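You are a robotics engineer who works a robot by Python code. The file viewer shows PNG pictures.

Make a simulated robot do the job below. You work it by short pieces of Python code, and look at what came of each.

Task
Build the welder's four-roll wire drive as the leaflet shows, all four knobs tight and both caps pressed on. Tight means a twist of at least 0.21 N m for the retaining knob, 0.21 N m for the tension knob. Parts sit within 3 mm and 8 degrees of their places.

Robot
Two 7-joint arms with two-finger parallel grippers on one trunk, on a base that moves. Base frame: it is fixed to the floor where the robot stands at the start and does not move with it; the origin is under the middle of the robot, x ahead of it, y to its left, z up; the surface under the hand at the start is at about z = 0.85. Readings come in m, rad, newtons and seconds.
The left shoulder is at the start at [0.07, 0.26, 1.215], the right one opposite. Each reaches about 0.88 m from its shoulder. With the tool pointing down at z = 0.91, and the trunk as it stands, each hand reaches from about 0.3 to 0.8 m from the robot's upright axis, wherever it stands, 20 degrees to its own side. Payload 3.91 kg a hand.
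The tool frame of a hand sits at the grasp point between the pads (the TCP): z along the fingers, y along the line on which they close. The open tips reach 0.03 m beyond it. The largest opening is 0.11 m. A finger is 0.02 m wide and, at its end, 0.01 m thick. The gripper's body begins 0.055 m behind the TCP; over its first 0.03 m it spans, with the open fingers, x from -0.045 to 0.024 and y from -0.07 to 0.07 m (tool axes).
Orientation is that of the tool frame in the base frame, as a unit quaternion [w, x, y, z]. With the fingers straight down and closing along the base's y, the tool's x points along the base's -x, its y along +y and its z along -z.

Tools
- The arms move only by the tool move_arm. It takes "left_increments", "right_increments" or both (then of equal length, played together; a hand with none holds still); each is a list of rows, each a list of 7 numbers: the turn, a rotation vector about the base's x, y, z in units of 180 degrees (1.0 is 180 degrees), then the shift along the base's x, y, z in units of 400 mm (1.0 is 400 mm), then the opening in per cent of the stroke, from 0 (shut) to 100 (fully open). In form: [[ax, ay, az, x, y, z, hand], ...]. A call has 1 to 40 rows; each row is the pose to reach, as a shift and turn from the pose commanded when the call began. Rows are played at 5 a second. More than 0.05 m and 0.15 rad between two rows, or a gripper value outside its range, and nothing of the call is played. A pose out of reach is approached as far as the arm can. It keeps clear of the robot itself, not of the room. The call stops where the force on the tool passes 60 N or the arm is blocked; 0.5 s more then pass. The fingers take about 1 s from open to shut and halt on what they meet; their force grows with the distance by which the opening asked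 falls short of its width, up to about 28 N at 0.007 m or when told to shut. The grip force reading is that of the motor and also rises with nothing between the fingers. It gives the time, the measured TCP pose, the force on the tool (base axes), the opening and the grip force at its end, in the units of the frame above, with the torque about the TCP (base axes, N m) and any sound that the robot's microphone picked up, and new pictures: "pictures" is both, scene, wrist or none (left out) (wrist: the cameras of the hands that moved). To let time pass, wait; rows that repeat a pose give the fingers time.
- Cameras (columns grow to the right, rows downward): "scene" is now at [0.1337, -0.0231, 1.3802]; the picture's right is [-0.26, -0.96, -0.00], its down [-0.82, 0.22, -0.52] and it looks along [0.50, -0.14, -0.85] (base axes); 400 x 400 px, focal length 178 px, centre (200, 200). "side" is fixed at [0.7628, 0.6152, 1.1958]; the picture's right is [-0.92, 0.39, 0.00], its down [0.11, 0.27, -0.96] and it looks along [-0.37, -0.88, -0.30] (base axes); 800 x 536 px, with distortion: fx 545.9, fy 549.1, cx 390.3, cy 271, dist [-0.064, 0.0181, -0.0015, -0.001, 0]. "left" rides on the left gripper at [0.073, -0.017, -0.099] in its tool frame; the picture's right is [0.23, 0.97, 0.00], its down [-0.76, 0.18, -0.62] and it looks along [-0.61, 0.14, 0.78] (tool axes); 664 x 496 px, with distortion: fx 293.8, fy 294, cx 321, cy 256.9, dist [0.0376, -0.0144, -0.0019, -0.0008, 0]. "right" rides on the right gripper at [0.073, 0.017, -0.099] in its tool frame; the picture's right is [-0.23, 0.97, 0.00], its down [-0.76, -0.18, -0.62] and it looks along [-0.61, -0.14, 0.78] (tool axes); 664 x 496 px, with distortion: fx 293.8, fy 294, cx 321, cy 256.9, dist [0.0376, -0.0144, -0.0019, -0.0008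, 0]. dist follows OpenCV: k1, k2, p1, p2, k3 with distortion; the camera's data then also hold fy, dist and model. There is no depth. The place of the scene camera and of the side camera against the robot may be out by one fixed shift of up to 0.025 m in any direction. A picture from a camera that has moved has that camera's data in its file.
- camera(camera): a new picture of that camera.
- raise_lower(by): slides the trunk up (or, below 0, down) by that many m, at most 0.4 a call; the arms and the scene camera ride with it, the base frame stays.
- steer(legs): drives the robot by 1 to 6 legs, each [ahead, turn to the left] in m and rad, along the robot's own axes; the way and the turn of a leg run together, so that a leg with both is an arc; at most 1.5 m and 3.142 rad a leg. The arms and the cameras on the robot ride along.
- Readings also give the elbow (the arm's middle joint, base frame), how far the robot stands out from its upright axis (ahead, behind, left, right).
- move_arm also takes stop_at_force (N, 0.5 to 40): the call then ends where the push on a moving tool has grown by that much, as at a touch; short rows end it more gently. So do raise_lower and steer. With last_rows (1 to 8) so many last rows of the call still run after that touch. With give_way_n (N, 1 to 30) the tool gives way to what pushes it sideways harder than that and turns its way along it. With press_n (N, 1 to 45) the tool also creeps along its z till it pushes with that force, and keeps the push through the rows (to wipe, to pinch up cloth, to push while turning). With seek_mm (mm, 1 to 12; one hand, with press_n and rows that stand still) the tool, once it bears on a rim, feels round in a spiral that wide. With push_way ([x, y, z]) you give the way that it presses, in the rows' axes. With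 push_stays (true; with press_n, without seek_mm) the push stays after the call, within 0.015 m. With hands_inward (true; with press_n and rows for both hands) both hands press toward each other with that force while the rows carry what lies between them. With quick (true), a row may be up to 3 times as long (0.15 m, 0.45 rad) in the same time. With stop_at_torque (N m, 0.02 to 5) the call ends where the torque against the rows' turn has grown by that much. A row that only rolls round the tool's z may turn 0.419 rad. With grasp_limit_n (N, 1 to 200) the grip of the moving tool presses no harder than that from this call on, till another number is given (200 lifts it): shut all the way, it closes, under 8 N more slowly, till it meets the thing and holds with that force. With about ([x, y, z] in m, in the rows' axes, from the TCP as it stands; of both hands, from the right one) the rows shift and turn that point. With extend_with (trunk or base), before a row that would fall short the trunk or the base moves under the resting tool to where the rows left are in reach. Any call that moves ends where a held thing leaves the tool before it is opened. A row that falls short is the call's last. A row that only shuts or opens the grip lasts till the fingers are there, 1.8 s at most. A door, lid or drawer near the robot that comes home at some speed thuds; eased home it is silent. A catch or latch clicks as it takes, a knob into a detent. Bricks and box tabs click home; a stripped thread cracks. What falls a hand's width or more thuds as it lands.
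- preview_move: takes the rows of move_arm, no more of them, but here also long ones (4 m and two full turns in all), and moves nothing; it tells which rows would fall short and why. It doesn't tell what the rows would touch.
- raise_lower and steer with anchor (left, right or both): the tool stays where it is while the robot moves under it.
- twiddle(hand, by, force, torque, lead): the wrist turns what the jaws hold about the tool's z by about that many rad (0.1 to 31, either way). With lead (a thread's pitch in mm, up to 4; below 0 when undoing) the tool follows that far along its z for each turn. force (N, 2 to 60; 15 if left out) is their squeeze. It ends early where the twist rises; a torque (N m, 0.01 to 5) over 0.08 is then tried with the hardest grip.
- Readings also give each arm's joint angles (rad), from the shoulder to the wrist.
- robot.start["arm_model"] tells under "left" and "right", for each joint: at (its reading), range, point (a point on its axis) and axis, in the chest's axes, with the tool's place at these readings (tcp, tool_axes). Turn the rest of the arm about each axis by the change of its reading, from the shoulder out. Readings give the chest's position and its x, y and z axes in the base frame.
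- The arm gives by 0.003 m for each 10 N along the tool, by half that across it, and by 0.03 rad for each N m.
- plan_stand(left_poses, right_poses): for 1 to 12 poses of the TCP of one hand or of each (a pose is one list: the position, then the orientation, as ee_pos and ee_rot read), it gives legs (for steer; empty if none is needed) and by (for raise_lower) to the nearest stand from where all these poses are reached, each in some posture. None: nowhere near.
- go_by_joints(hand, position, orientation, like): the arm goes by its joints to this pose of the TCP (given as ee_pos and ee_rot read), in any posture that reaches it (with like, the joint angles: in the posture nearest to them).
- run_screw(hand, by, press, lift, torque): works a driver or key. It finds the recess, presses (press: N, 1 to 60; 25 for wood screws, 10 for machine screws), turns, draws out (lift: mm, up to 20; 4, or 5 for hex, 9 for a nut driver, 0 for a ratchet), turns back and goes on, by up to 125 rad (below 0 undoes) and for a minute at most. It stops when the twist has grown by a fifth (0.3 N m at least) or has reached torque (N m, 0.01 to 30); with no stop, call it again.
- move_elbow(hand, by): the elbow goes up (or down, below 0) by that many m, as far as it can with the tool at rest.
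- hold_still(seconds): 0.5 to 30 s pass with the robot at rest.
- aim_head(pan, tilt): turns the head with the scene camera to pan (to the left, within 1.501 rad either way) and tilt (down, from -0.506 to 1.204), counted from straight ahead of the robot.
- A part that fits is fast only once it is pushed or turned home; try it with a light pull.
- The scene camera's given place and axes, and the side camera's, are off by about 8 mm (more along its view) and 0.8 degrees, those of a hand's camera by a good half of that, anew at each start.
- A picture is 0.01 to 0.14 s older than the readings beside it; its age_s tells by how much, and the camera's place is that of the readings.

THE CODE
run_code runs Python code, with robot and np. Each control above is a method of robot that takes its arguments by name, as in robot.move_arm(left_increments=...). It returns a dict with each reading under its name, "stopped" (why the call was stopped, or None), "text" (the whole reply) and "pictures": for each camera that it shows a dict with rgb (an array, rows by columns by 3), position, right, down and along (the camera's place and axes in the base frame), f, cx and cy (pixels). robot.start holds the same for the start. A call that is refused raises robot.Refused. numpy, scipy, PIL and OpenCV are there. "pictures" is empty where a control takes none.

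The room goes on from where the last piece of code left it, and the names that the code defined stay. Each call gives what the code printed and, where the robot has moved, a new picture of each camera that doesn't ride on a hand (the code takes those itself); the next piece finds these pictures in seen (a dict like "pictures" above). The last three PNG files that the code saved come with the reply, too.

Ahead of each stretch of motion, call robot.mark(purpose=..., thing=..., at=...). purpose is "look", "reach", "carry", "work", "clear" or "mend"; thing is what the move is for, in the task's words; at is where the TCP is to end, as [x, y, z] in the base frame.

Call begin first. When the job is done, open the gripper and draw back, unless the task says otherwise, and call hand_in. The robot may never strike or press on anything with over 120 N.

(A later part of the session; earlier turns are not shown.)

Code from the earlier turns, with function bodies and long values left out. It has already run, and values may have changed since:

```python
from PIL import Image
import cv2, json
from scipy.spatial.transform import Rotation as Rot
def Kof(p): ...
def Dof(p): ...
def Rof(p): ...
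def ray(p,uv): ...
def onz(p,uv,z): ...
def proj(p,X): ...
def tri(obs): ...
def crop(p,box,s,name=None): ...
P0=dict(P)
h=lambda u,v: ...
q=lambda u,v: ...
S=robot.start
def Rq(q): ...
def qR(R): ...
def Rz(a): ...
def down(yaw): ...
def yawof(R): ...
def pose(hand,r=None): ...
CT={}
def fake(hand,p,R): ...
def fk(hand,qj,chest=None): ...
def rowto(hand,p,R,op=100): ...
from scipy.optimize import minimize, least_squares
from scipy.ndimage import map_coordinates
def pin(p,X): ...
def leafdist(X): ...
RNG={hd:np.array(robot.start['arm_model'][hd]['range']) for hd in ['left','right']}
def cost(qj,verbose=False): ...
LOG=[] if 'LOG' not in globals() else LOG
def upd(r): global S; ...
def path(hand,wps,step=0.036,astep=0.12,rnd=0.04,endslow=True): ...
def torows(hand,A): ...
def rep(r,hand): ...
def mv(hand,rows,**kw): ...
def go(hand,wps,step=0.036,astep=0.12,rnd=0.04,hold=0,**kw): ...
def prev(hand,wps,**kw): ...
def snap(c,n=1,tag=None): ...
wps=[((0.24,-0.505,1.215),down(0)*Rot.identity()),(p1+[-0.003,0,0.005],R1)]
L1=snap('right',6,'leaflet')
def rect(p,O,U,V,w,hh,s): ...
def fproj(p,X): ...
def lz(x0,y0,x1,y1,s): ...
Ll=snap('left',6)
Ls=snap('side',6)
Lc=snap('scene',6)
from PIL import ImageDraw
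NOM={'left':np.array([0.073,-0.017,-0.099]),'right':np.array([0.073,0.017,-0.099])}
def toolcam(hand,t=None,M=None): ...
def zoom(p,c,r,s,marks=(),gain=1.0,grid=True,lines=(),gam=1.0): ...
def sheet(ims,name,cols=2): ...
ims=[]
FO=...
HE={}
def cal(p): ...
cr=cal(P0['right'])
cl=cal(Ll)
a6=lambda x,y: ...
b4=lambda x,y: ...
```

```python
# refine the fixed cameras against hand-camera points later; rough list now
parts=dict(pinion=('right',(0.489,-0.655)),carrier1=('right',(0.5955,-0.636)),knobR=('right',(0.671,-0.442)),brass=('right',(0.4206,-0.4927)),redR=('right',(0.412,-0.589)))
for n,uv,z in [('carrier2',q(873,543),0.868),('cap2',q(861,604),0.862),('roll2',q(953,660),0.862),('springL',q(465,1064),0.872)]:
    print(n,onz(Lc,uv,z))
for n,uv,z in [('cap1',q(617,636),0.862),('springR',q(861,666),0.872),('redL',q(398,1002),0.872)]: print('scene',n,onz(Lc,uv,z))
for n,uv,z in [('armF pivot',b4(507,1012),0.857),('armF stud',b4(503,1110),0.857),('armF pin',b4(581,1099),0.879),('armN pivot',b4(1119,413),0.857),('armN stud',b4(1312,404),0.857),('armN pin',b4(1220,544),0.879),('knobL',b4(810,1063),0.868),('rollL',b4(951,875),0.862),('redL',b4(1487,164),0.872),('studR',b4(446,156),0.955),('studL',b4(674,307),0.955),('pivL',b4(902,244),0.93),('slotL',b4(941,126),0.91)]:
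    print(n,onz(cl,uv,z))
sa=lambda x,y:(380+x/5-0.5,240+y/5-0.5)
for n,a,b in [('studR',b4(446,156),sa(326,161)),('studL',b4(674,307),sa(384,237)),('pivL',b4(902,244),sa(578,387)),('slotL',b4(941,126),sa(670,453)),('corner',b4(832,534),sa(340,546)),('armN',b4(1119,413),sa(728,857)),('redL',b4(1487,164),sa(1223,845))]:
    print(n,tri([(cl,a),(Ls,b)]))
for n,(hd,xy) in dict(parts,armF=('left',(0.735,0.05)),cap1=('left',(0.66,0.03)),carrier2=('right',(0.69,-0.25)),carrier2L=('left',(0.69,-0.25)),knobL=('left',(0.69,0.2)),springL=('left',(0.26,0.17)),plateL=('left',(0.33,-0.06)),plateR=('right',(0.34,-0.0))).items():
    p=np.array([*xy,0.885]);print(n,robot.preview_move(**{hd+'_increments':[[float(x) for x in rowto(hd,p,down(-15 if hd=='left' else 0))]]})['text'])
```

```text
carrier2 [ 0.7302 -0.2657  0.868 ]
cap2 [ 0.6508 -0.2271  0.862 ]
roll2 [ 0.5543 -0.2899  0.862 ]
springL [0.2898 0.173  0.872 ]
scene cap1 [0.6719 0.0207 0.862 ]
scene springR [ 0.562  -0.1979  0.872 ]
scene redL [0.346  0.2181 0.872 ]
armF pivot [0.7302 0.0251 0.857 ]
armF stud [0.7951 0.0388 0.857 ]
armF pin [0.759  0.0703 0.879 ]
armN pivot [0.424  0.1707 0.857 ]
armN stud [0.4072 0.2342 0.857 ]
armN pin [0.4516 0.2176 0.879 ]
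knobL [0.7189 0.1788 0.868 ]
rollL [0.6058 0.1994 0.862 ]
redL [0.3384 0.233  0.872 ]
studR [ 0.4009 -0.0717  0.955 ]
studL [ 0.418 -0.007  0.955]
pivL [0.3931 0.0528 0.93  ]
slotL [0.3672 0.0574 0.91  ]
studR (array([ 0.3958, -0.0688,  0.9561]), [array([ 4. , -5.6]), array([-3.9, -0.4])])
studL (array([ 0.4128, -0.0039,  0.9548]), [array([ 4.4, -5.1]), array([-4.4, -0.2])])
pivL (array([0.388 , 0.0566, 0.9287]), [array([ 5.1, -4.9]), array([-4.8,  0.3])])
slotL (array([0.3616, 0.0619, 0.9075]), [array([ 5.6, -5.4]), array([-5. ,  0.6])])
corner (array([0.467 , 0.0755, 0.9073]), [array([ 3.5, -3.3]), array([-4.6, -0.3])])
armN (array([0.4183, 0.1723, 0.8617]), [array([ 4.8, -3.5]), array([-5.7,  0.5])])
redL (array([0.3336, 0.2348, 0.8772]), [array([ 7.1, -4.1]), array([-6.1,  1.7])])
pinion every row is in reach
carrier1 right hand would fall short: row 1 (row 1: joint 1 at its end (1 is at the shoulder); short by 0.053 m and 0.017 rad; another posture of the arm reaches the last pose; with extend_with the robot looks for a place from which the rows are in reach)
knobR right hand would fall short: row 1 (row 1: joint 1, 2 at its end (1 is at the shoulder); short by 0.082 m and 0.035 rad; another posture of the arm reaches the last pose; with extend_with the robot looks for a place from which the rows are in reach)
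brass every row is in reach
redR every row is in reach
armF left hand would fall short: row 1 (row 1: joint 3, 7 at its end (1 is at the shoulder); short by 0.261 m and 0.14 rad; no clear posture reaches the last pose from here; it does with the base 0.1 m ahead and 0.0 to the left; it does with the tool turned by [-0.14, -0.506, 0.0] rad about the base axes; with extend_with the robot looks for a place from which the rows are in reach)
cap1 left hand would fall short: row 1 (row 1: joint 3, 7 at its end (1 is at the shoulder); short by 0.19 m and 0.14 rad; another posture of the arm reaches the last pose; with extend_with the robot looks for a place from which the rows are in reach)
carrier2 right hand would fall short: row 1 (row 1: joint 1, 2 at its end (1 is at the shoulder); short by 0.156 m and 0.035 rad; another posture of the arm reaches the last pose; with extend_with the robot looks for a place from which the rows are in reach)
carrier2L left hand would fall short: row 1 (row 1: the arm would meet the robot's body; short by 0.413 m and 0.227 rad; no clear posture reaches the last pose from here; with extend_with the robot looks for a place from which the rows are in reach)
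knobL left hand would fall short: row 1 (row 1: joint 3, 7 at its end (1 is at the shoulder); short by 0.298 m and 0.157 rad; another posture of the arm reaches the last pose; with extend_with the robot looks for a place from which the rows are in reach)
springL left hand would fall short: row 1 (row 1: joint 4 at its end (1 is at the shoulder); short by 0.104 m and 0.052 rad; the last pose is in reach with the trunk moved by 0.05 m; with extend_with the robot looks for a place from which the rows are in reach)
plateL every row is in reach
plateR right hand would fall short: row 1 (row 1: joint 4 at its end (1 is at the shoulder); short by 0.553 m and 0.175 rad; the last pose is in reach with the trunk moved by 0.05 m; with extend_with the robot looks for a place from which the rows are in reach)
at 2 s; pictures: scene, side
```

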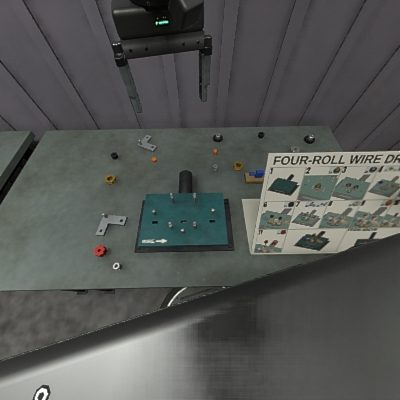

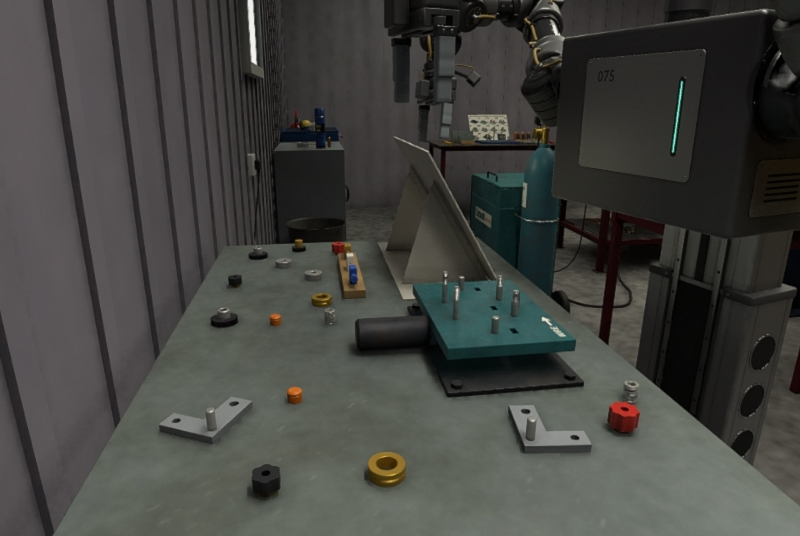

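```python
AM={hd:{k:np.array(v_,float) for k,v_ in robot.start['arm_model'][hd].items()} for hd in ['left','right']}
def rodr(a,t):
    K=np.array([[0,-a[2],a[1]],[a[2],0,-a[0]],[-a[1],a[0],0]]);return np.eye(3)+np.sin(t)*K+(1-np.cos(t))*K@K
for hd in AM: AM[hd]['axis']/=np.linalg.norm(AM[hd]['axis'],axis=1)[:,None]
def fk2(hand,qj,base=(0,0,1.2155,0)):
    m=AM[hand];R=rodr(np.array([0,0,1.]),base[3]);t=np.array(base[:3],float);pts=np.zeros((7,3));axs=np.zeros((7,3))
    for i in range(7):
        a=R@m['axis'][i];c=R@m['point'][i]+t;pts[i]=c;axs[i]=a
        Ri=rodr(a,qj[i]-m['at'][i]);R=Ri@R;t=Ri@(t-c)+c
    return R@m['tcp']+t,R@m['tool_axes'].T,pts,axs
def errv(p,R,pt,Rt):
    return np.r_[pt-p,0.3*cv2.Rodrigues(Rt@R.T)[0].ravel()]
def ik(hand,pt,Rt,q,base=(0,0,1.2155,0),it=40,free7=False):
    lo,hi=RNG[hand].T.copy()
    if free7: lo[6]=-20;hi[6]=20
    q=np.array(q,float)
    for k in range(it):
        p,R,pts,ax=fk2(hand,q,base);e=errv(p,R,pt,Rt)
        if np.linalg.norm(e)<2e-4: return q,True
        J=np.r_[np.cross(ax,p-pts).T,0.3*ax.T]
        for _ in range(2):
            dq=J.T@np.linalg.solve(J@J.T+1e-4*np.eye(6),e)
            bad=((q<=lo)&(dq<0))|((q>=hi)&(dq>0))
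            if not bad.any():break
            J=J*(~bad)
        dq*=min(1,0.4/max(np.abs(dq).max(),1e-9));q=np.clip(q+dq,lo,hi)
    return q,False
TLx=np.array([0.357,-0.243,1.105]);W=0.415
def armclear(hand,qj,base=(0,0,1.2155,0)):
    p,R,pts,ax=fk2(hand,qj,base);t=np.linspace(0,1,10)[:,None]
    X=np.r_[pts[1]+(pts[3]-pts[1])*t,pts[3]+(pts[4]-pts[3])*t,pts[4]+(pts[5]-pts[4])*t]
    return leafdist(X).min()
def sols(hand,pt,Rt,base=(0,0,1.2155,0),n=40,seed=0):
    rng=np.random.default_rng(seed);out=[]
    for k in range(n):
        qq,ok=ik(hand,np.array(pt),Rt.as_matrix(),rng.uniform(*RNG[hand].T),base,free7=True)
        if ok: qq[6]=(qq[6]+np.pi)%(2*np.pi)-np.pi;out.append(qq)
    return out
def show(hand,pt,Rt,base=(0,0,1.2155,0),n=50,mx=9):
    o=sols(hand,pt,Rt,base,n);o=[x for x in o if fk2(hand,x,base)[2][3][2]>1.05]
    o.sort(key=lambda x:(x[1]>1.57,x[2]))
    for x in [o[i] for i in sorted(set(np.linspace(0,len(o)-1,min(mx,len(o))).astype(int)))] if o else []:
        print('   ',x.round(2),'elbow',fk2(hand,x,base)[2][3].round(2),'clr',armclear(hand,x,base).round(3))
for n,p in dict(pinion=(0.489,-0.655,0.895),carrier1=(0.5955,-0.636,0.89),carrier2=(0.718,-0.258,0.89),knobR=(0.671,-0.442,0.885),brass=(0.42,-0.493,0.905),blue=(0.464,-0.33,0.905),plate=(0.305,-0.015,0.95),plateblue=(0.367,0.057,0.95)).items():
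    print(n);show('right',p,down(0))
```

```text
pinion
    [ 1.9   1.02 -2.57  1.14 -0.97  0.44  1.74] elbow [ 0.28 -0.57  1.26] clr 0.145
    [ 1.68  1.09 -2.06  1.03 -1.25  0.24  1.54] elbow [ 0.27 -0.58  1.22] clr 0.115
    [ 1.44  1.1  -1.57  0.93 -1.45  0.02  1.4 ] elbow [ 0.27 -0.58  1.19] clr 0.085
    [ 1.51  0.41  1.71  0.93  1.45  0.02 -2.91] elbow [ 0.4  -0.44  1.19] clr 0.092
    [1.84 0.5  2.34 1.19 0.77 0.52 2.89] elbow [ 0.38 -0.46  1.28] clr 0.158
    [1.95 0.58 2.57 1.25 0.42 0.61 2.66] elbow [ 0.36 -0.48  1.3 ] clr 0.176
    [-1.09  2.38 -0.17  1.27 -0.2   0.63  2.26] elbow [ 0.32 -0.53  1.31] clr 0.173
    [-1.15  2.19  0.31  1.2  -0.76  0.53  1.89] elbow [ 0.29 -0.56  1.28] clr 0.158
    [-1.15  2.19  0.32  1.19 -0.77  0.52  1.88] elbow [ 0.29 -0.56  1.28] clr 0.158
carrier1
    [ 1.09  0.49  0.17  0.47  0.85 -1.66 -1.37] elbow [ 0.38 -0.44  1.09] clr 0.014
    [ 1.3   0.5   0.32  0.12  0.96 -1.35 -1.51] elbow [ 0.39 -0.45  1.16] clr 0.064
    [ 1.33  0.51  0.34  0.06  0.95 -1.3  -1.5 ] elbow [ 0.39 -0.45  1.17] clr 0.073
    [ 1.06  0.64  0.38  0.45 -0.88 -1.64  0.15] elbow [ 0.34 -0.49  1.1 ] clr 0.017
carrier2
    [ 1.05 -0.02 -0.11  0.69  0.46 -1.76 -0.38] elbow [ 0.41 -0.25  1.06] clr 0.008
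    [ 1.2   0.08  0.04  0.37 -0.9  -1.58  0.8 ] elbow [ 0.43 -0.29  1.11] clr 0.029
knobR
    [ 1.66  0.39 -2.57  0.71 -0.88  0.74  2.13] elbow [ 0.43 -0.39  1.22] clr 0.116
    [ 1.66  0.39 -2.57  0.71 -0.88  0.74  2.13] elbow [ 0.43 -0.39  1.22] clr 0.116
    [ 1.52  0.31 -2.33  0.31 -1.22  0.71  1.73] elbow [ 0.44 -0.35  1.18] clr 0.082
    [ 1.54  0.33 -2.32  0.4  -1.19  0.68  1.78] elbow [ 0.43 -0.36  1.18] clr 0.089
    [ 1.53  0.27  2.35  0.34  1.21  0.69 -2.34] elbow [ 0.43 -0.38  1.18] clr 0.084
    [ 1.53  0.27  2.35  0.35  1.21  0.69 -2.34] elbow [ 0.43 -0.38  1.18] clr 0.084
    [ 1.66  0.2   2.53  0.73  0.86  0.74 -2.74] elbow [ 0.44 -0.35  1.22] clr 0.117
    [ 1.67  0.2   2.57  0.75  0.8   0.75 -2.78] elbow [ 0.44 -0.35  1.23] clr 0.12
    [ 1.67  0.2   2.57  0.75  0.8   0.75 -2.78] elbow [ 0.44 -0.35  1.23] clr 0.12
brass
    [ 2.11  1.11 -2.55  1.92 -1.04  0.06  2.28] elbow [ 0.24 -0.59  1.29] clr 0.126
    [ 1.85  1.21 -2.13  1.9  -1.26 -0.    2.23] elbow [ 0.23 -0.6   1.24] clr 0.114
    [ 1.59  1.24 -1.77  1.88 -1.4  -0.05  2.21] elbow [ 0.22 -0.61  1.21] clr 0.096
    [ 1.6  -0.06  1.78  1.89  1.36 -0.03  2.9 ] elbow [ 0.45 -0.27  1.22] clr 0.116
    [ 1.77 -0.01  2.01  1.91  1.1   0.04  2.84] elbow [ 0.44 -0.28  1.28] clr 0.126
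    [2.08 0.23 2.48 1.95 0.47 0.16 2.68] elbow [ 0.4  -0.37  1.37] clr 0.123
    [-0.88  2.57 -0.24  1.96 -0.15  0.18  2.51] elbow [ 0.33 -0.47  1.39] clr 0.123
    [-0.87  2.24  0.16  1.94 -0.68  0.13  2.37] elbow [ 0.27 -0.55  1.35] clr 0.124
    [-1.15  1.97  0.8   1.91 -1.16  0.03  2.25] elbow [ 0.23 -0.6   1.26] clr 0.123
blue
    [ 2.03  0.64 -2.55  2.02 -0.8   0.06  2.79] elbow [ 0.36 -0.47  1.33] clr 0.125
    [ 1.87  0.76 -2.23  2.   -1.07  0.02  2.74] elbow [ 0.35 -0.5   1.28] clr 0.126
    [ 1.55  0.86 -1.71  1.97 -1.44 -0.07  2.68] elbow [ 0.34 -0.53  1.21] clr 0.104
    [ 1.85 -0.4   2.2   2.    1.    0.03 -3.1 ] elbow [ 0.42 -0.14  1.3 ] clr 0.126
    [ 1.98 -0.29  2.44  2.02  0.75  0.07  3.13] elbow [ 0.42 -0.17  1.34] clr 0.125
    [ 2.03 -0.22  2.56  2.02  0.61  0.09  3.1 ] elbow [ 0.42 -0.19  1.36] clr 0.125
    [-1.07  2.57  0.48  2.02 -0.69  0.08  2.81] elbow [ 0.37 -0.45  1.35] clr 0.125
    [-1.07  2.57  0.48  2.02 -0.69  0.08  2.81] elbow [ 0.37 -0.45  1.35] clr 0.125
    [-1.15  2.46  0.68  2.01 -0.88  0.05  2.77] elbow [ 0.36 -0.48  1.32] clr 0.125
plate
    [ 2.35 -0.4  -2.37  2.28 -0.31  0.03 -2.34] elbow [ 0.33 -0.09  1.44] clr 0.235
    [ 2.35 -0.4  -2.37  2.28 -0.31  0.03 -2.34] elbow [ 0.33 -0.09  1.44] clr 0.235
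    [ 2.35 -0.4  -2.37  2.28 -0.31  0.03 -2.34] elbow [ 0.33 -0.09  1.44] clr 0.235
    [ 2.35 -0.4  -2.37  2.28 -0.31  0.03 -2.34] elbow [ 0.33 -0.09  1.44] clr 0.235
    [ 2.35 -0.4  -2.37  2.28 -0.31  0.03 -2.34] elbow [ 0.33 -0.09  1.44] clr 0.235
    [ 2.32 -0.38 -2.34  2.28 -0.36  0.03 -2.34] elbow [ 0.34 -0.1   1.43] clr 0.235
    [ 2.27 -0.33 -2.28  2.28 -0.46  0.03 -2.35] elbow [ 0.35 -0.12  1.42] clr 0.235
    [ 2.23 -0.3  -2.25  2.28 -0.53  0.03 -2.35] elbow [ 0.36 -0.12  1.42] clr 0.235
    [ 1.65 -0.07 -1.64  2.28 -1.46  0.01 -2.36] elbow [ 0.44 -0.2   1.24] clr 0.135
plateblue
    [ 2.23 -0.4  -2.3   1.94 -0.46  0.27 -2.45] elbow [ 0.35 -0.09  1.41] clr 0.26
    [ 2.23 -0.4  -2.3   1.94 -0.46  0.27 -2.45] elbow [ 0.35 -0.09  1.41] clr 0.26
    [ 2.23 -0.4  -2.3   1.94 -0.46  0.27 -2.45] elbow [ 0.35 -0.09  1.41] clr 0.261
    [ 2.23 -0.4  -2.3   1.94 -0.46  0.27 -2.45] elbow [ 0.35 -0.09  1.41] clr 0.26
    [ 2.23 -0.4  -2.3   1.94 -0.47  0.27 -2.45] elbow [ 0.35 -0.09  1.41] clr 0.26
    [ 2.14 -0.34 -2.2   1.93 -0.64  0.25 -2.5 ] elbow [ 0.37 -0.11  1.39] clr 0.246
    [ 1.98 -0.25 -2.02  1.91 -0.93  0.2  -2.57] elbow [ 0.41 -0.14  1.35] clr 0.214
    [ 1.95 -0.24 -1.99  1.91 -0.98  0.19 -2.59] elbow [ 0.41 -0.14  1.34] clr 0.209
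    [ 1.66 -0.17 -1.66  1.86 -1.45  0.05 -2.68] elbow [ 0.44 -0.17  1.24] clr 0.144
at 2 s; pictures: none, as the robot has not moved
```

```python
def ony(p,uv,y):
    o,d=ray(p,uv);return o+d*(y-o[1])/d[1]
def onx(p,uv,x):
    o,d=ray(p,uv);return o+d*(x-o[0])/d[0]
for uv in [(553,195),(565,38)]: print('chest right',ony(Ls,uv,-0.16),ony(Ls,uv,-0.18))
for uv in [(757,230),(772,10)]: print('chest left',ony(Ls,uv,0.16),ony(Ls,uv,0.18))
for uv in [(662,235),(650,265),(638,365)]: print('col right',ony(Ls,uv,-0.06),ony(Ls,uv,-0.08))
for uv in [(735,235),(725,292),(700,430)]: print('col left',ony(Ls,uv,0.06),ony(Ls,uv,0.08))
for uv in [(640,372),(800,510),(570,310)]: print('edge',onz(Ls,uv,0.85))
print('base front',[onz(Lc,q(*uv),0.3) for uv in [(690,1170),(650,1215),(800,1150)]])
crop(Ls,(540,0,800,536),2,'a.png')
def best(hand,pt,Rt,base):
    sg=1 if hand=='left' else -1;out=[]
    for q_ in ([2.0,0.3,-2.2,1.5,-0.9,0.3,0],[1.7,0.4,-2.4,0.8,-0.9,0.7,0],[2.0,0.3,2.2,1.5,0.9,0.3,0],[1.7,0.3,2.4,0.8,0.9,0.7,0],[2.0,0.0,-2.0,2.2,-0.9,0.,0],[2.0,0.0,2.0,2.2,0.9,0.,0]):
        qq,ok=ik(hand,np.array(pt),Rt.as_matrix(),q_,base,free7=True)
        if ok: qq[6]=(qq[6]+np.pi)%(2*np.pi)-np.pi;out.append(qq)
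    o={}
    for x in out: o.setdefault(x[2]>0,x)
    return [f"{x.round(2)} el{fk2(hand,x,base)[2][3].round(2)} c{armclear(hand,x,base):.2f}" for x in o.values()]
T=dict(pinion=('right',(0.489,-0.655,0.895)),carrier1=('right',(0.5955,-0.636,0.89)),carrier2=('right',(0.718,-0.258,0.89)),knobR=('right',(0.671,-0.442,0.885)),brass=('right',(0.42,-0.493,0.905)),shaft=('right',(0.305,-0.035,0.95)),shafthi=('right',(0.305,-0.035,1.0)),slotL=('right',(0.367,0.057,0.95)),slotR=('right',(0.325,-0.10,0.95)),
 knobL=('left',(0.719,0.179,0.885)),armF=('left',(0.745,0.045,0.882)),cap1=('left',(0.662,0.03,0.882)),postL=('left',(0.335,0.0,0.96)),postLhi=('left',(0.335,0.0,1.0)),springL=('left',(0.28,0.18,0.89)),redL=('left',(0.338,0.233,0.89)))
for base in [(0.05,0,1.2155,0),(0.075,0,1.2155,-0.06)]:
    print(base)
    for n,(hd,p) in T.items(): print(' ',n,best(hd,p,down(-15),base))
```

```text
chest right [ 0.1249 -0.16    1.0388] [ 0.1085 -0.18    1.0348]
chest right [ 0.1255 -0.16    1.2988] [ 0.1091 -0.18    1.3014]
chest left [0.0357 0.16   1.036 ] [0.0677 0.18   1.0431]
chest left [0.084  0.16   1.3044] [0.1138 0.18   1.2997]
col right [-0.0454 -0.06    0.973 ] [-0.0693 -0.08    0.9664]
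col right [-0.0259 -0.06    0.9197] [-0.0493 -0.08    0.9115]
col right [-0.0341 -0.06    0.72  ] [-0.0577 -0.08    0.7059]
col left [-0.0695  0.06    0.9975] [-0.0395  0.08    1.0046]
col left [-0.0713  0.06    0.9008] [-0.0413  0.08    0.9115]
col left [-0.0791  0.06    0.6357] [-0.0488  0.08    0.6558]
edge [0.1973 0.1411 0.85  ]
edge [0.2707 0.4006 0.85  ]
edge [ 0.1301 -0.0814  0.85  ]
base front [array([0.2443, 0.1034, 0.3   ]), array([0.2062, 0.1638, 0.3   ]), array([ 0.2287, -0.0466,  0.3   ])]
(0.05, 0, 1.2155, 0)
  pinion ['[ 1.88  1.22 -2.3   1.3  -1.17  0.22  1.92] el[ 0.27 -0.61  1.24] c0.13', '[ 1.53  0.37  1.73  1.22  1.42  0.01 -2.9 ] el[ 0.46 -0.43  1.2 ] c0.10']
  carrier1 ['[ 1.65  0.87 -2.22  0.78 -1.17  0.44  1.82] el[ 0.38 -0.53  1.22] c0.11', '[ 1.52  0.47  1.86  0.59  1.39  0.19 -2.4 ] el[ 0.44 -0.46  1.19] c0.10']
  carrier2 ['[ 1.56  0.25 -1.89  0.76 -1.34  0.22  2.37] el[ 0.49 -0.32  1.2 ] c0.10', '[ 1.61 -0.25  2.06  0.83  1.23  0.35 -1.95] el[ 0.49 -0.19  1.22] c0.11']
  knobR ['[ 1.61  0.63 -1.99  0.98 -1.25  0.24  2.21] el[ 0.44 -0.46  1.21] c0.11', '[ 1.57 -0.    1.89  0.94  1.31  0.18 -2.28] el[ 0.5  -0.29  1.2 ] c0.11']
  brass ['[ 1.99  1.31 -2.28  2.07 -1.25 -0.05  2.55] el[ 0.24 -0.62  1.25] c0.12', '[ 1.63 -0.02  1.82  2.06  1.32 -0.06  2.95] el[ 0.5  -0.28  1.23] c0.12']
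  shaft ['[ 1.85 -0.17 -1.82  2.47 -1.17 -0.05 -1.86] el[ 0.48 -0.17  1.31] c0.17']
  shafthi ['[ 1.99 -0.12 -1.7   2.5  -1.13  0.1  -1.84] el[ 0.46 -0.18  1.36] c0.20']
  slotL ['[ 1.72 -0.23 -1.71  2.02 -1.35  0.06 -2.21] el[ 0.48 -0.14  1.27] c0.15']
  slotR []
  knobL ['[ 1.56  0.08 -1.96  0.69 -1.31  0.29  1.96] el[0.5  0.26 1.2 ] c0.51', '[ 1.74 -0.3   2.57  0.97  0.79  0.62 -2.68] el[0.49 0.16 1.25] c0.45']
  armF []
  cap1 ['[ 1.54 -0.11 -1.86  0.84 -1.34  0.17  2.29] el[0.49 0.19 1.2 ] c0.40']
  postL ['[ 1.84 -0.16 -1.77  2.3  -1.21  0.04 -2.54] el[0.48 0.17 1.31] c0.25']
  postLhi ['[ 1.94 -0.13 -1.69  2.32 -1.2   0.15 -2.52] el[0.47 0.18 1.35] c0.26']
  springL []
  redL []
(0.075, 0, 1.2155, -0.06)
  pinion ['[ 1.86  1.19 -2.28  1.36 -1.17  0.2   1.94] el[ 0.27 -0.62  1.24] c0.13', '[2.05 0.57 2.57 1.49 0.32 0.48 2.75] el[ 0.4  -0.5   1.34] c0.18']
  carrier1 ['[ 1.66  0.86 -2.18  0.88 -1.18  0.38  1.85] el[ 0.38 -0.55  1.22] c0.12', '[1.84 0.45 2.57 1.09 0.57 0.65 3.13] el[ 0.45 -0.46  1.28] c0.15']
  carrier2 ['[ 1.56  0.22 -1.86  0.86 -1.34  0.18  2.43] el[ 0.5  -0.34  1.2 ] c0.10', '[ 1.79 -0.27  2.56  1.1   0.76  0.57 -2.34] el[ 0.5  -0.2   1.27] c0.14']
  knobR ['[ 1.61  0.61 -1.97  1.05 -1.25  0.21  2.25] el[ 0.44 -0.47  1.22] c0.11', '[ 1.83  0.04  2.57  1.24  0.65  0.53 -2.78] el[ 0.5  -0.32  1.29] c0.15']
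  brass ['[ 1.96  1.26 -2.27  2.11 -1.24 -0.06  2.57] el[ 0.24 -0.62  1.25] c0.12', '[2.15 0.28 2.54 2.14 0.35 0.02 2.79] el[ 0.44 -0.41  1.39] c0.13']
  shaft ['[ 1.87 -0.26 -1.81  2.48 -1.15 -0.06 -1.82] el[ 0.48 -0.16  1.31] c0.17']
  shafthi ['[ 2.01 -0.21 -1.68  2.51 -1.1   0.1  -1.8 ] el[ 0.47 -0.18  1.37] c0.20']
  slotL ['[ 1.74 -0.31 -1.71  2.03 -1.33  0.06 -2.17] el[ 0.48 -0.14  1.27] c0.15']
  slotR []
  knobL ['[ 1.59  0.3  -1.9   1.09 -1.29  0.16  2.18] el[0.54 0.32 1.21] c0.53', '[ 1.83 -0.32  2.56  1.26  0.73  0.48 -2.8 ] el[0.51 0.13 1.28] c0.44']
  armF ['[ 1.51 -0.24 -2.17  0.33 -1.3   0.53  2.03] el[0.51 0.12 1.18] c0.40']
  cap1 ['[ 1.56  0.05 -1.82  1.17 -1.33  0.08  2.5 ] el[0.54 0.22 1.2 ] c0.41']
  postL ['[ 1.87 -0.19 -1.79  2.4  -1.17  0.   -2.35] el[0.5  0.13 1.32] c0.25']
  postLhi ['[ 1.98 -0.15 -1.7   2.43 -1.14  0.13 -2.33] el[0.49 0.15 1.36] c0.26']
  springL []
  redL []
at 2 s; pictures: a.png
```

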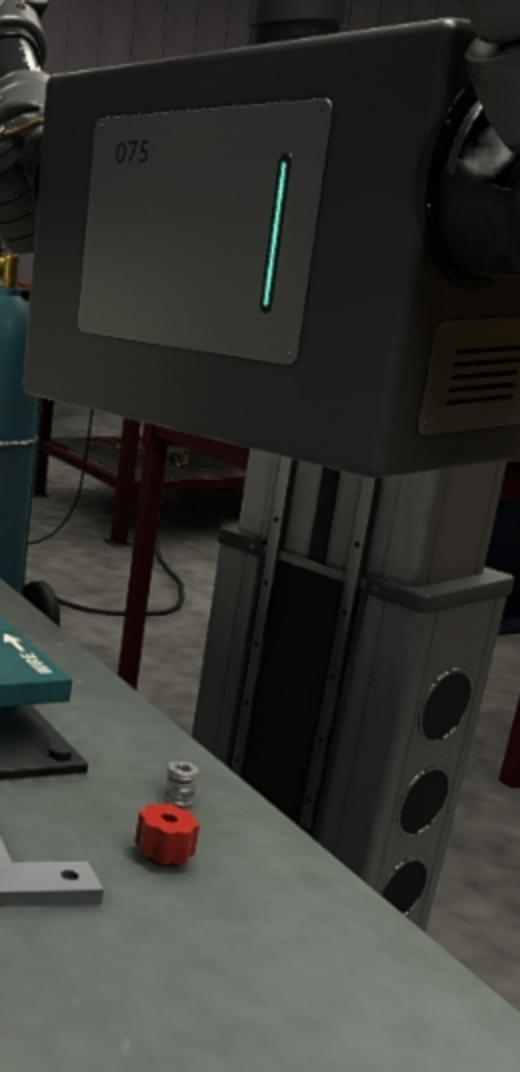

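```python
import time;t0=time.time()
def vrot(a,t,x):  # rotate x about unit a by t (vectorised)
    c=np.cos(t)[:,None];s=np.sin(t)[:,None]
    return x*c+np.cross(a,x)*s+a*((a*x).sum(-1,keepdims=True))*(1-c)
def reachmap(hand,N=2500000):
    m=AM[hand];rng=np.random.default_rng(1)
    Q=np.c_[rng.uniform(1.0,2.9,N),rng.uniform(-0.4,1.45,N),rng.uniform(-2.56,-1.2,N),rng.uniform(0.04,2.51,N)]
    def fwd(x,point,n=4):
        x=np.broadcast_to(x,(N,3)).copy()
        for i in range(n-1,-1,-1):
            c=m['point'][i] if point else 0
            x=vrot(m['axis'][i][None],Q[:,i]-m['at'][i],x-c)+c
        return x
    d=np.tile([0,0,-1.],(N,1))
    for i in range(4): d=vrot(m['axis'][i][None],-(Q[:,i]-m['at'][i]),d)
    a5,a6,z0=m['axis'][4],m['axis'][5],m['tool_axes'][2]
    b=np.cross(a5,a6);best=np.full(N,-9.);Q5=np.zeros(N);Q6=np.zeros(N)
    for sg in(0,np.pi):
        t5=np.arctan2(-(d@a6),d@b)+sg;t5=(t5+m['at'][4]+np.pi)%(2*np.pi)-np.pi-m['at'][4]
        dd=vrot(a5[None],-t5,d);t6=np.arctan2(dd@np.cross(a6,z0),dd@z0);q6=(t6+m['at'][5]+np.pi)%(2*np.pi)-np.pi;q5=t5+m['at'][4]
        mg=np.minimum(1.466-np.abs(q5),2.007-np.abs(q6));k=mg>best;best[k]=mg[k];Q5[k]=q5[k];Q6[k]=q6[k]
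    Q=np.c_[Q,Q5,Q6];Pt=fwd(m['tcp'],True,6);El=fwd(m['point'][3],True,3)
    lo,hi=RNG[hand][:6].T;mg=np.minimum(Q-lo,hi-Q);mg[:,3]=np.minimum((Q[:,3]-0.3)*0.5,hi[3]-Q[:,3]);mg=mg.min(1)
    mg=np.where(El[:,2]<-0.06,-1,mg)
    idx=np.round((Pt-[-0.2,-1.0,-0.7])/0.015).astype(int);k=(mg>0)&(idx>=0).all(1)&(idx<[80,134,60]).all(1)
    Gd=np.zeros((80,134,60));np.maximum.at(Gd,tuple(idx[k].T),mg[k]);return Gd
from scipy.ndimage import grey_closing
RM={hd:grey_closing(reachmap(hd),size=3) for hd in['right','left']};print(time.time()-t0)
def marg(hd,p,base):
    x=rodr(np.array([0,0,1.]),-base[3])@(np.array(p)-base[:3])
    return float(map_coordinates(RM[hd],((x-[-0.2,-1.0,-0.7])/0.015)[:,None],order=1)[0])
T.update(cap2=('right',(0.64,-0.22,0.882)),postR=('right',(0.32,-0.07,0.96)),studR=('right',(0.40,-0.07,1.0)),armN=('left',(0.435,0.195,0.882)))
out=[]
for bx in np.arange(0,0.14,0.01):
  for bz in np.arange(1.1655,1.42,0.025):
    for th in np.arange(-0.2,0.11,0.05):
        base=np.array([bx,0,bz,th]);ms={n:marg(hd,p,base) for n,(hd,p) in T.items()}
        out.append((min(v_ for n,v_ in ms.items() if n not in('armF','springL','redL')),base,ms))
out.sort(key=lambda x:-x[0])
for o in out[:10]: print(round(o[0],2),o[1],{k:round(v_,2) for k,v_ in o[2].items()})
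```

```text
27.33304738998413
0.12 [ 0.05    0.      1.2905 -0.05  ] {'pinion': 0.42, 'carrier1': 0.2, 'carrier2': 0.18, 'knobR': 0.26, 'brass': 0.4, 'shaft': 0.19, 'shafthi': 0.14, 'slotL': 0.12, 'slotR': 0.13, 'knobL': 0.27, 'armF': 0.0, 'cap1': 0.33, 'postL': 0.24, 'postLhi': 0.22, 'springL': 0.0, 'redL': 0.07, 'cap2': 0.42, 'postR': 0.15, 'studR': 0.32, 'armN': 0.36}
0.11 [ 0.06    0.      1.3155 -0.    ] {'pinion': 0.46, 'carrier1': 0.22, 'carrier2': 0.26, 'knobR': 0.31, 'brass': 0.45, 'shaft': 0.18, 'shafthi': 0.11, 'slotL': 0.14, 'slotR': 0.11, 'knobL': 0.16, 'armF': 0.0, 'cap1': 0.2, 'postL': 0.19, 'postLhi': 0.2, 'springL': 0.0, 'redL': 0.14, 'cap2': 0.45, 'postR': 0.14, 'studR': 0.29, 'armN': 0.4}
0.11 [ 0.04    0.      1.2905 -0.    ] {'pinion': 0.42, 'carrier1': 0.18, 'carrier2': 0.2, 'knobR': 0.29, 'brass': 0.4, 'shaft': 0.19, 'shafthi': 0.13, 'slotL': 0.17, 'slotR': 0.11, 'knobL': 0.14, 'armF': 0.0, 'cap1': 0.2, 'postL': 0.24, 'postLhi': 0.24, 'springL': 0.02, 'redL': 0.13, 'cap2': 0.43, 'postR': 0.14, 'studR': 0.3, 'armN': 0.41}
0.11 [ 0.04    0.      1.2655 -0.05  ] {'pinion': 0.38, 'carrier1': 0.16, 'carrier2': 0.16, 'knobR': 0.25, 'brass': 0.35, 'shaft': 0.19, 'shafthi': 0.15, 'slotL': 0.13, 'slotR': 0.11, 'knobL': 0.26, 'armF': 0.0, 'cap1': 0.32, 'postL': 0.24, 'postLhi': 0.22, 'springL': 0.0, 'redL': 0.03, 'cap2': 0.41, 'postR': 0.15, 'studR': 0.33, 'armN': 0.36}
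0.11 [ 0.06    0.      1.3155 -0.05  ] {'pinion': 0.43, 'carrier1': 0.11, 'carrier2': 0.18, 'knobR': 0.28, 'brass': 0.44, 'shaft': 0.17, 'shafthi': 0.14, 'slotL': 0.11, 'slotR': 0.15, 'knobL': 0.27, 'armF': 0.0, 'cap1': 0.31, 'postL': 0.21, 'postLhi': 0.21, 'springL': 0.0, 'redL': 0.1, 'cap2': 0.42, 'postR': 0.17, 'studR': 0.31, 'armN': 0.38}
0.11 [ 0.03    0.      1.2405 -0.05  ] {'pinion': 0.35, 'carrier1': 0.13, 'carrier2': 0.13, 'knobR': 0.23, 'brass': 0.32, 'shaft': 0.18, 'shafthi': 0.15, 'slotL': 0.15, 'slotR': 0.11, 'knobL': 0.25, 'armF': 0.0, 'cap1': 0.3, 'postL': 0.25, 'postLhi': 0.24, 'springL': 0.0, 'redL': 0.01, 'cap2': 0.41, 'postR': 0.15, 'studR': 0.35, 'armN': 0.34}
0.11 [ 0.07    0.      1.3155 -0.05  ] {'pinion': 0.44, 'carrier1': 0.2, 'carrier2': 0.24, 'knobR': 0.31, 'brass': 0.44, 'shaft': 0.15, 'shafthi': 0.11, 'slotL': 0.11, 'slotR': 0.13, 'knobL': 0.31, 'armF': 0.0, 'cap1': 0.34, 'postL': 0.19, 'postLhi': 0.19, 'springL': 0.0, 'redL': 0.07, 'cap2': 0.45, 'postR': 0.15, 'studR': 0.29, 'armN': 0.34}
0.1 [ 0.04    0.      1.2905 -0.05  ] {'pinion': 0.41, 'carrier1': 0.11, 'carrier2': 0.1, 'knobR': 0.22, 'brass': 0.4, 'shaft': 0.2, 'shafthi': 0.17, 'slotL': 0.14, 'slotR': 0.15, 'knobL': 0.23, 'armF': 0.0, 'cap1': 0.29, 'postL': 0.26, 'postLhi': 0.24, 'springL': 0.0, 'redL': 0.09, 'cap2': 0.42, 'postR': 0.18, 'studR': 0.35, 'armN': 0.39}
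0.1 [ 0.08    0.      1.3405 -0.    ] {'pinion': 0.47, 'carrier1': 0.19, 'carrier2': 0.26, 'knobR': 0.32, 'brass': 0.51, 'shaft': 0.14, 'shafthi': 0.11, 'slotL': 0.11, 'slotR': 0.12, 'knobL': 0.1, 'armF': 0.0, 'cap1': 0.2, 'postL': 0.17, 'postLhi': 0.16, 'springL': 0.0, 'redL': 0.04, 'cap2': 0.41, 'postR': 0.14, 'studR': 0.27, 'armN': 0.28}
0.1 [ 0.04    0.      1.2405 -0.1   ] {'pinion': 0.35, 'carrier1': 0.13, 'carrier2': 0.1, 'knobR': 0.23, 'brass': 0.34, 'shaft': 0.19, 'shafthi': 0.16, 'slotL': 0.1, 'slotR': 0.12, 'knobL': 0.34, 'armF': 0.02, 'cap1': 0.38, 'postL': 0.2, 'postLhi': 0.17, 'springL': 0.0, 'redL': 0.0, 'cap2': 0.4, 'postR': 0.16, 'studR': 0.35, 'armN': 0.26}
at 2 s; pictures: none, as the robot has not moved
```

```python
base=np.array([0.055,0,1.3005,0])
qs=np.array(S['right_joint angles'])
def ikopt(hand,pt,R,base,q0=None,n=25):
    lo,hi=RNG[hand].T;bestq=None;bm=-9
    for j3 in np.linspace(-2.5,-1.4,n):
        qq=np.array([2.0,0.4,j3,1.5,-0.9,0.3,0.]);sv=RNG[hand].copy();RNG[hand][2]=[j3,j3+1e-6]
        qq,ok=ik(hand,np.array(pt),R.as_matrix(),qq,base,free7=True);RNG[hand][:]=sv
        if ok:
            qq[6]=(qq[6]+np.pi)%(2*np.pi)-np.pi
            mg=np.minimum(qq-sv[:,0],sv[:,1]-qq)[[0,1,2,4,5]].min()
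            if mg>bm:bm=mg;bestq=qq
    return bestq
for z in [1.17,1.05,0.9]:
    qe=ikopt('right',(0.489,-0.655,z),down(120),base);print(z,qe,fk2('right',qe,base)[2][3])
qe=ikopt('right',(0.489,-0.655,1.15),down(120),base)
for t in np.linspace(0,1,9):
    qq=qs+(qe-qs)*t;p,R,pts,_=fk2('right',qq,base)
    tips=np.array([p+R@x for x in [(0,0.065,0.03),(0,-0.065,0.03)]])
    print(round(t,2),p.round(3),R[:,2].round(2),leafdist(tips).min().round(3),armclear('right',qq,base).round(3))
for p,y in [((0.606,0.2,1.1),165),((0.55,0.25,1.15),165),((0.606,0.2,0.885),165)]:
    print(ikopt('left',p,down(y),base))
```

```text
Traceback (most recent call last):
  File "code15", line 15, in <module>
    qe=ikopt('right',(0.489,-0.655,z),down(120),base);print(z,qe,fk2('right',qe,base)[2][3])
                                                                 ~~~^^^^^^^^^^^^^^^^^
  File "code12", line 10, in fk2
    Ri=rodr(a,qj[i]-m['at'][i]);R=Ri@R;t=Ri@(t-c)+c
              ~~^^^
TypeError: 'NoneType' object is not subscriptable
at 2 s; pictures: none, as the robot has not moved
```

```python
def iklock(hand,pt,Rt,q,base,lock=2,it=40):
    q=np.array(q,float);fr=[i for i in range(7) if i!=lock]
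    for k in range(it):
        p,R,pts,ax=fk2(hand,q,base);e=errv(p,R,pt,Rt)
        if np.linalg.norm(e)<2e-4: return q,True
        J=np.r_[np.cross(ax,p-pts).T,0.3*ax.T][:,fr]
        dq=np.linalg.solve(J.T@J+1e-4*np.eye(6),J.T@e);dq*=min(1,0.3/max(np.abs(dq).max(),1e-9));q[fr]+=dq
    return q,False
def ikopt(hand,pt,R,base,n=24):
    lo,hi=RNG[hand].T;bestq=None;bm=-9
    for j3 in np.linspace(-2.5,-1.4,n):
        qq,ok=iklock(hand,np.array(pt),R.as_matrix(),[2.0,0.4,j3,1.5,-0.9,0.3,0.],base)
        if ok:
            qq[6]=(qq[6]+np.pi)%(2*np.pi)-np.pi
            mg=np.minimum(qq-lo,hi-qq)[:6].min()
            if mg>bm:bm=mg;bestq=qq
    return bestq
for z in [1.17,1.05,0.9]:
    qe=ikopt('right',(0.489,-0.655,z),down(120),base);print(z,qe,fk2('right',qe,base)[2][3])
qe=ikopt('right',(0.489,-0.655,1.15),down(120),base)
for t in np.linspace(0,1,9):
    qq=qs+(qe-qs)*t;p,R,pts,_=fk2('right',qq,base)
    tips=np.array([p+R@x for x in [(0,0.065,0.03),(0,-0.065,0.03)]])
    print(round(t,2),p.round(3),R[:,2].round(2),leafdist(tips).min().round(3),armclear('right',qq,base).round(3))
for p,y in [((0.606,0.2,1.1),165),((0.55,0.25,1.15),165),((0.606,0.2,0.885),165)]:
    print(ikopt('left',p,down(y),base))
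```

```text
1.17 [ 2.445   1.1291 -2.5     1.2715 -1.5731  0.3497 -0.5466] [ 0.2583 -0.5941  1.4216]
1.05 [ 2.1473  1.2304 -2.4043  1.3515 -1.3327  0.2399 -0.4519] [ 0.2596 -0.6097  1.361 ]
0.9 [ 1.5405  1.1976 -2.1174  1.2134 -1.022   0.1811 -0.4536] [ 0.2868 -0.6026  1.2797]
0.0 [ 0.252 -0.519  1.227] [ 0.13  0.11 -0.98] 0.086 0.294
0.12 [ 0.274 -0.541  1.19 ] [ 0.22  0.26 -0.94] 0.051 0.265
0.25 [ 0.304 -0.552  1.147] [ 0.25  0.37 -0.89] 0.033 0.212
0.38 [ 0.341 -0.554  1.107] [ 0.23  0.45 -0.86] 0.02 0.172
0.5 [ 0.381 -0.552  1.077] [ 0.18  0.48 -0.86] 0.061 0.165
0.62 [ 0.419 -0.555  1.061] [ 0.12  0.45 -0.88] 0.101 0.189
0.75 [ 0.452 -0.571  1.064] [ 0.06  0.36 -0.93] 0.135 0.215
0.88 [ 0.478 -0.605  1.092] [ 0.02  0.2  -0.98] 0.162 0.249
1.0 [ 0.489 -0.655  1.15 ] [ 0. -0. -1.] 0.19 0.274
[ 2.0359  0.3683 -2.1652  1.6991 -1.1054  0.3771 -0.5433]
[ 2.2295  0.5278 -2.213   1.9592 -1.1062  0.4156 -0.487 ]
[ 1.5423  0.3442 -2.1174  1.4639 -1.015   0.0297 -0.697 ]
at 2 s; pictures: none, as the robot has not moved
```

```python
def simj(hand,qa,qb,base,verbose=False):
    cs=[];zs=[]
    for t in np.linspace(0,1,17):
        qq=qa+(qb-qa)*t;p,R,pts,_=fk2(hand,qq,base)
        tips=np.array([p+R@x for x in [(0,0.065,0.03),(0,-0.065,0.03),(0.1,0,-0.09),(0,0.07,-0.06),(0,-0.07,-0.06)]])
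        cs.append(min(leafdist(tips).min(),armclear(hand,qq,base)-0.05));zs.append(p[2])
        if verbose: print(round(t,2),p.round(3),R[:,2].round(2),round(cs[-1],3))
    return round(min(cs),3),round(min(zs),3)
for pe in [(0.40,-0.58,1.22),(0.40,-0.62,1.2),(0.36,-0.60,1.24),(0.45,-0.6,1.17)]:
    qe=ikopt('right',pe,down(120),base);print('direct',pe,qe.round(2),simj('right',qs,qe,base))
for ps in [(0.40,-0.6,1.25),(0.45,-0.62,1.25),(0.48,-0.64,1.22)]:
    qa=qs.copy()
    p0,R0,_,_=fk2('right',qs,base)
    for t in np.linspace(0,1,10): qa,ok=ik('right',p0+(np.array(ps)-p0)*t,down(40*t).as_matrix(),qa,base)
    for pe in [(0.489,-0.655,1.08),(0.50,-0.66,1.02)]:
        qe=ikopt('right',pe,down(120),base);print(ps,ok,qa.round(2),pe,qe.round(2),simj('right',qa,qe,base))
```

```text
direct (0.4, -0.58, 1.22) [ 2.88  1.3  -2.5   1.83 -1.87  0.34 -0.2 ] (np.float64(0.001), np.float64(1.112))
direct (0.4, -0.62, 1.2) [ 2.85  1.36 -2.5   1.68 -1.89  0.24 -0.36] (np.float64(0.001), np.float64(1.101))
direct (0.36, -0.6, 1.24) [ 3.05  1.38 -2.5   1.81 -2.07  0.31 -0.29] (np.float64(0.002), np.float64(1.119))
direct (0.45, -0.6, 1.17) [ 2.63  1.25 -2.5   1.66 -1.65  0.29 -0.27] (np.float64(0.005), np.float64(1.086))
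(0.4, -0.6, 1.25) True [-0.01  2.3  -0.18  1.81 -1.19  0.67  1.18] (0.489, -0.655, 1.08) [ 2.25  1.21 -2.45  1.35 -1.39  0.27 -0.46] (np.float64(0.018), np.float64(0.996))
(0.4, -0.6, 1.25) True [-0.01  2.3  -0.18  1.81 -1.19  0.67  1.18] (0.5, -0.66, 1.02) [ 2.01  1.2  -2.36  1.28 -1.25  0.25 -0.47] (np.float64(0.018), np.float64(0.963))
(0.45, -0.62, 1.25) True [-0.22  2.34 -0.11  1.6  -1.13  0.74  1.12] (0.489, -0.655, 1.08) [ 2.25  1.21 -2.45  1.35 -1.39  0.27 -0.46] (np.float64(0.027), np.float64(0.985))
(0.45, -0.62, 1.25) True [-0.22  2.34 -0.11  1.6  -1.13  0.74  1.12] (0.5, -0.66, 1.02) [ 2.01  1.2  -2.36  1.28 -1.25  0.25 -0.47] (np.float64(0.04), np.float64(0.953))
(0.48, -0.64, 1.22) True [-0.38  2.32 -0.07  1.47 -1.07  0.74  1.09] (0.489, -0.655, 1.08) [ 2.25  1.21 -2.45  1.35 -1.39  0.27 -0.46] (np.float64(0.041), np.float64(0.975))
(0.48, -0.64, 1.22) True [-0.38  2.32 -0.07  1.47 -1.07  0.74  1.09] (0.5, -0.66, 1.02) [ 2.01  1.2  -2.36  1.28 -1.25  0.25 -0.47] (np.float64(0.056), np.float64(0.945))
at 2 s; pictures: none, as the robot has not moved
```

```python
for bz in [1.38,1.41]:
    base=np.array([0.055,0,bz,0])
    for pe in [(0.489,-0.655,1.2),(0.489,-0.655,1.14),(0.489,-0.655,1.08),(0.489,-0.655,1.02)]:
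        qe=ikopt('right',pe,down(120),base);print(bz,pe,qe.round(2),simj('right',qs,qe,base))
    for p,y in [((0.489,-0.655,0.89),120),((0.305,-0.035,0.945),165),((0.305,-0.035,1.02),165),((0.5,-0.3,1.02),145)]:
        qe=ikopt('right',p,down(y),base);print('   ',p,None if qe is None else (qe.round(2),armclear('right',qe,base).round(3)))
base=np.array([0.055,0,1.405,0])
simj('right',qs,ikopt('right',(0.489,-0.655,1.12),down(120),base),base,True)
```

```text
1.38 (0.489, -0.655, 1.2) [ 2.36  1.18 -2.5   1.33 -1.46  0.31 -0.49] (np.float64(0.051), np.float64(1.127))
1.38 (0.489, -0.655, 1.14) [ 2.2   1.22 -2.45  1.36 -1.34  0.26 -0.45] (np.float64(0.044), np.float64(1.098))
1.38 (0.489, -0.655, 1.08) [ 1.95  1.24 -2.31  1.33 -1.23  0.2  -0.44] (np.float64(0.045), np.float64(1.063))
1.38 (0.489, -0.655, 1.02) [ 1.72  1.22 -2.21  1.28 -1.1   0.19 -0.44] (np.float64(0.047), np.float64(1.016))
    (0.489, -0.655, 0.89) (array([ 1.21,  1.08, -1.97,  0.99, -0.86,  0.22, -0.49]), np.float64(0.18))
    (0.305, -0.035, 0.945) (array([ 1.39, -0.19, -2.17,  2.16, -1.19, -0.45,  1.  ]), np.float64(0.215))
    (0.305, -0.035, 1.02) (array([ 1.57, -0.21, -2.02,  2.33, -1.23, -0.31,  1.18]), np.float64(0.239))
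    (0.5, -0.3, 1.02) (array([ 1.7 ,  0.72, -2.17,  2.02, -1.07, -0.12,  0.28]), np.float64(0.186))
1.41 (0.489, -0.655, 1.2) [ 2.3   1.2  -2.5   1.35 -1.39  0.29 -0.46] (np.float64(0.064), np.float64(1.142))
1.41 (0.489, -0.655, 1.14) [ 2.07  1.24 -2.36  1.35 -1.3   0.22 -0.45] (np.float64(0.059), np.float64(1.112))
1.41 (0.489, -0.655, 1.08) [ 1.84  1.24 -2.26  1.31 -1.17  0.19 -0.44] (np.float64(0.057), np.float64(1.07))
1.41 (0.489, -0.655, 1.02) [ 1.57  1.21 -2.12  1.23 -1.05  0.18 -0.46] (np.float64(0.061), np.float64(1.02))
    (0.489, -0.655, 0.89) (array([ 1.11,  1.02, -1.93,  0.88, -0.82,  0.25, -0.52]), np.float64(0.184))
    (0.305, -0.035, 0.945) (array([ 1.29, -0.15, -2.17,  2.07, -1.21, -0.51,  0.9 ]), np.float64(0.209))
    (0.305, -0.035, 1.02) (array([ 1.48, -0.2 , -2.07,  2.27, -1.25, -0.37,  1.11]), np.float64(0.239))
    (0.5, -0.3, 1.02) (array([ 1.62,  0.71, -2.17,  1.96, -1.03, -0.17,  0.24]), np.float64(0.186))
0.0 [ 0.252 -0.519  1.332] [ 0.13  0.11 -0.98] 0.19
0.06 [ 0.264 -0.531  1.314] [ 0.18  0.18 -0.97] 0.169
0.12 [ 0.277 -0.541  1.295] [ 0.21  0.24 -0.95] 0.151
0.19 [ 0.291 -0.55   1.273] [ 0.24  0.29 -0.93] 0.137
0.25 [ 0.306 -0.557  1.25 ] [ 0.25  0.33 -0.91] 0.129
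0.31 [ 0.322 -0.561  1.227] [ 0.25  0.37 -0.89] 0.109
0.38 [ 0.338 -0.564  1.204] [ 0.25  0.4  -0.88] 0.086
0.44 [ 0.355 -0.565  1.181] [ 0.24  0.41 -0.88] 0.067
0.5 [ 0.372 -0.566  1.16 ] [ 0.21  0.42 -0.88] 0.055
0.56 [ 0.388 -0.568  1.141] [ 0.19  0.42 -0.89] 0.056
0.62 [ 0.405 -0.57   1.124] [ 0.16  0.4  -0.9 ] 0.069
0.69 [ 0.42  -0.575  1.111] [ 0.13  0.37 -0.92] 0.087
0.75 [ 0.435 -0.583  1.102] [ 0.1   0.33 -0.94] 0.107
0.81 [ 0.45  -0.595  1.097] [ 0.07  0.27 -0.96] 0.124
0.88 [ 0.464 -0.61   1.098] [ 0.04  0.19 -0.98] 0.146
0.94 [ 0.477 -0.631  1.105] [ 0.02  0.1  -0.99] 0.168
1.0 [ 0.489 -0.655  1.12 ] [ 0. -0. -1.] 0.19
at 2 s; pictures: none, as the robot has not moved
```

```python
robot.mark(purpose='reach',thing='pinion',at=[0.489,-0.655,0.893])
r=upd(robot.raise_lower(by=0.19));rep(r,'right')
r=upd(robot.steer(legs=[[0.055,0.0]]));rep(r,'right');print(S['robot x, y, heading'],S['chest position'])
def curbase():
    c=S['chest position'];a=S['chest axes'];return np.array([*c,np.arctan2(a[0][1],a[0][0])])
base=curbase();print(base)
Rr=snap('right',3,'high');Ll2=snap('left',3,'high')
qe=ikopt('right',(0.489,-0.655,1.14),down(120),base);print(qe,simj('right',np.array(S['right_joint angles']),qe,base))
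crop(Rr,(0,0,664,496),2,'a.png')
```

```text
[5.2] right p=[ 0.198  -0.5204  1.3305] yaw=-3.1 z=[0.133 0.112] F=[0.5, -0.3, 0.3] T=[0.01, -0.05, 0.05] gap=0.1101 gf=0.0 stop=None
[6.8] right p=[ 0.2608 -0.5195  1.3295] yaw=-3.0 z=[0.129 0.114] F=[0.6, 0.7, 0.2] T=[0.0, 0.01, 0.0] gap=0.1101 gf=0.1 stop=None
[0.0556, -0.0004, 0.001] [0.0617, -0.0011, 1.4032]
[ 0.0617 -0.0011  1.4032  0.0027]
[ 2.1341  1.2587 -2.4043  1.3819 -1.3134  0.2162 -0.4401] (np.float64(0.06), np.float64(1.11))
at 7 s; pictures: scene, side, a.png
```

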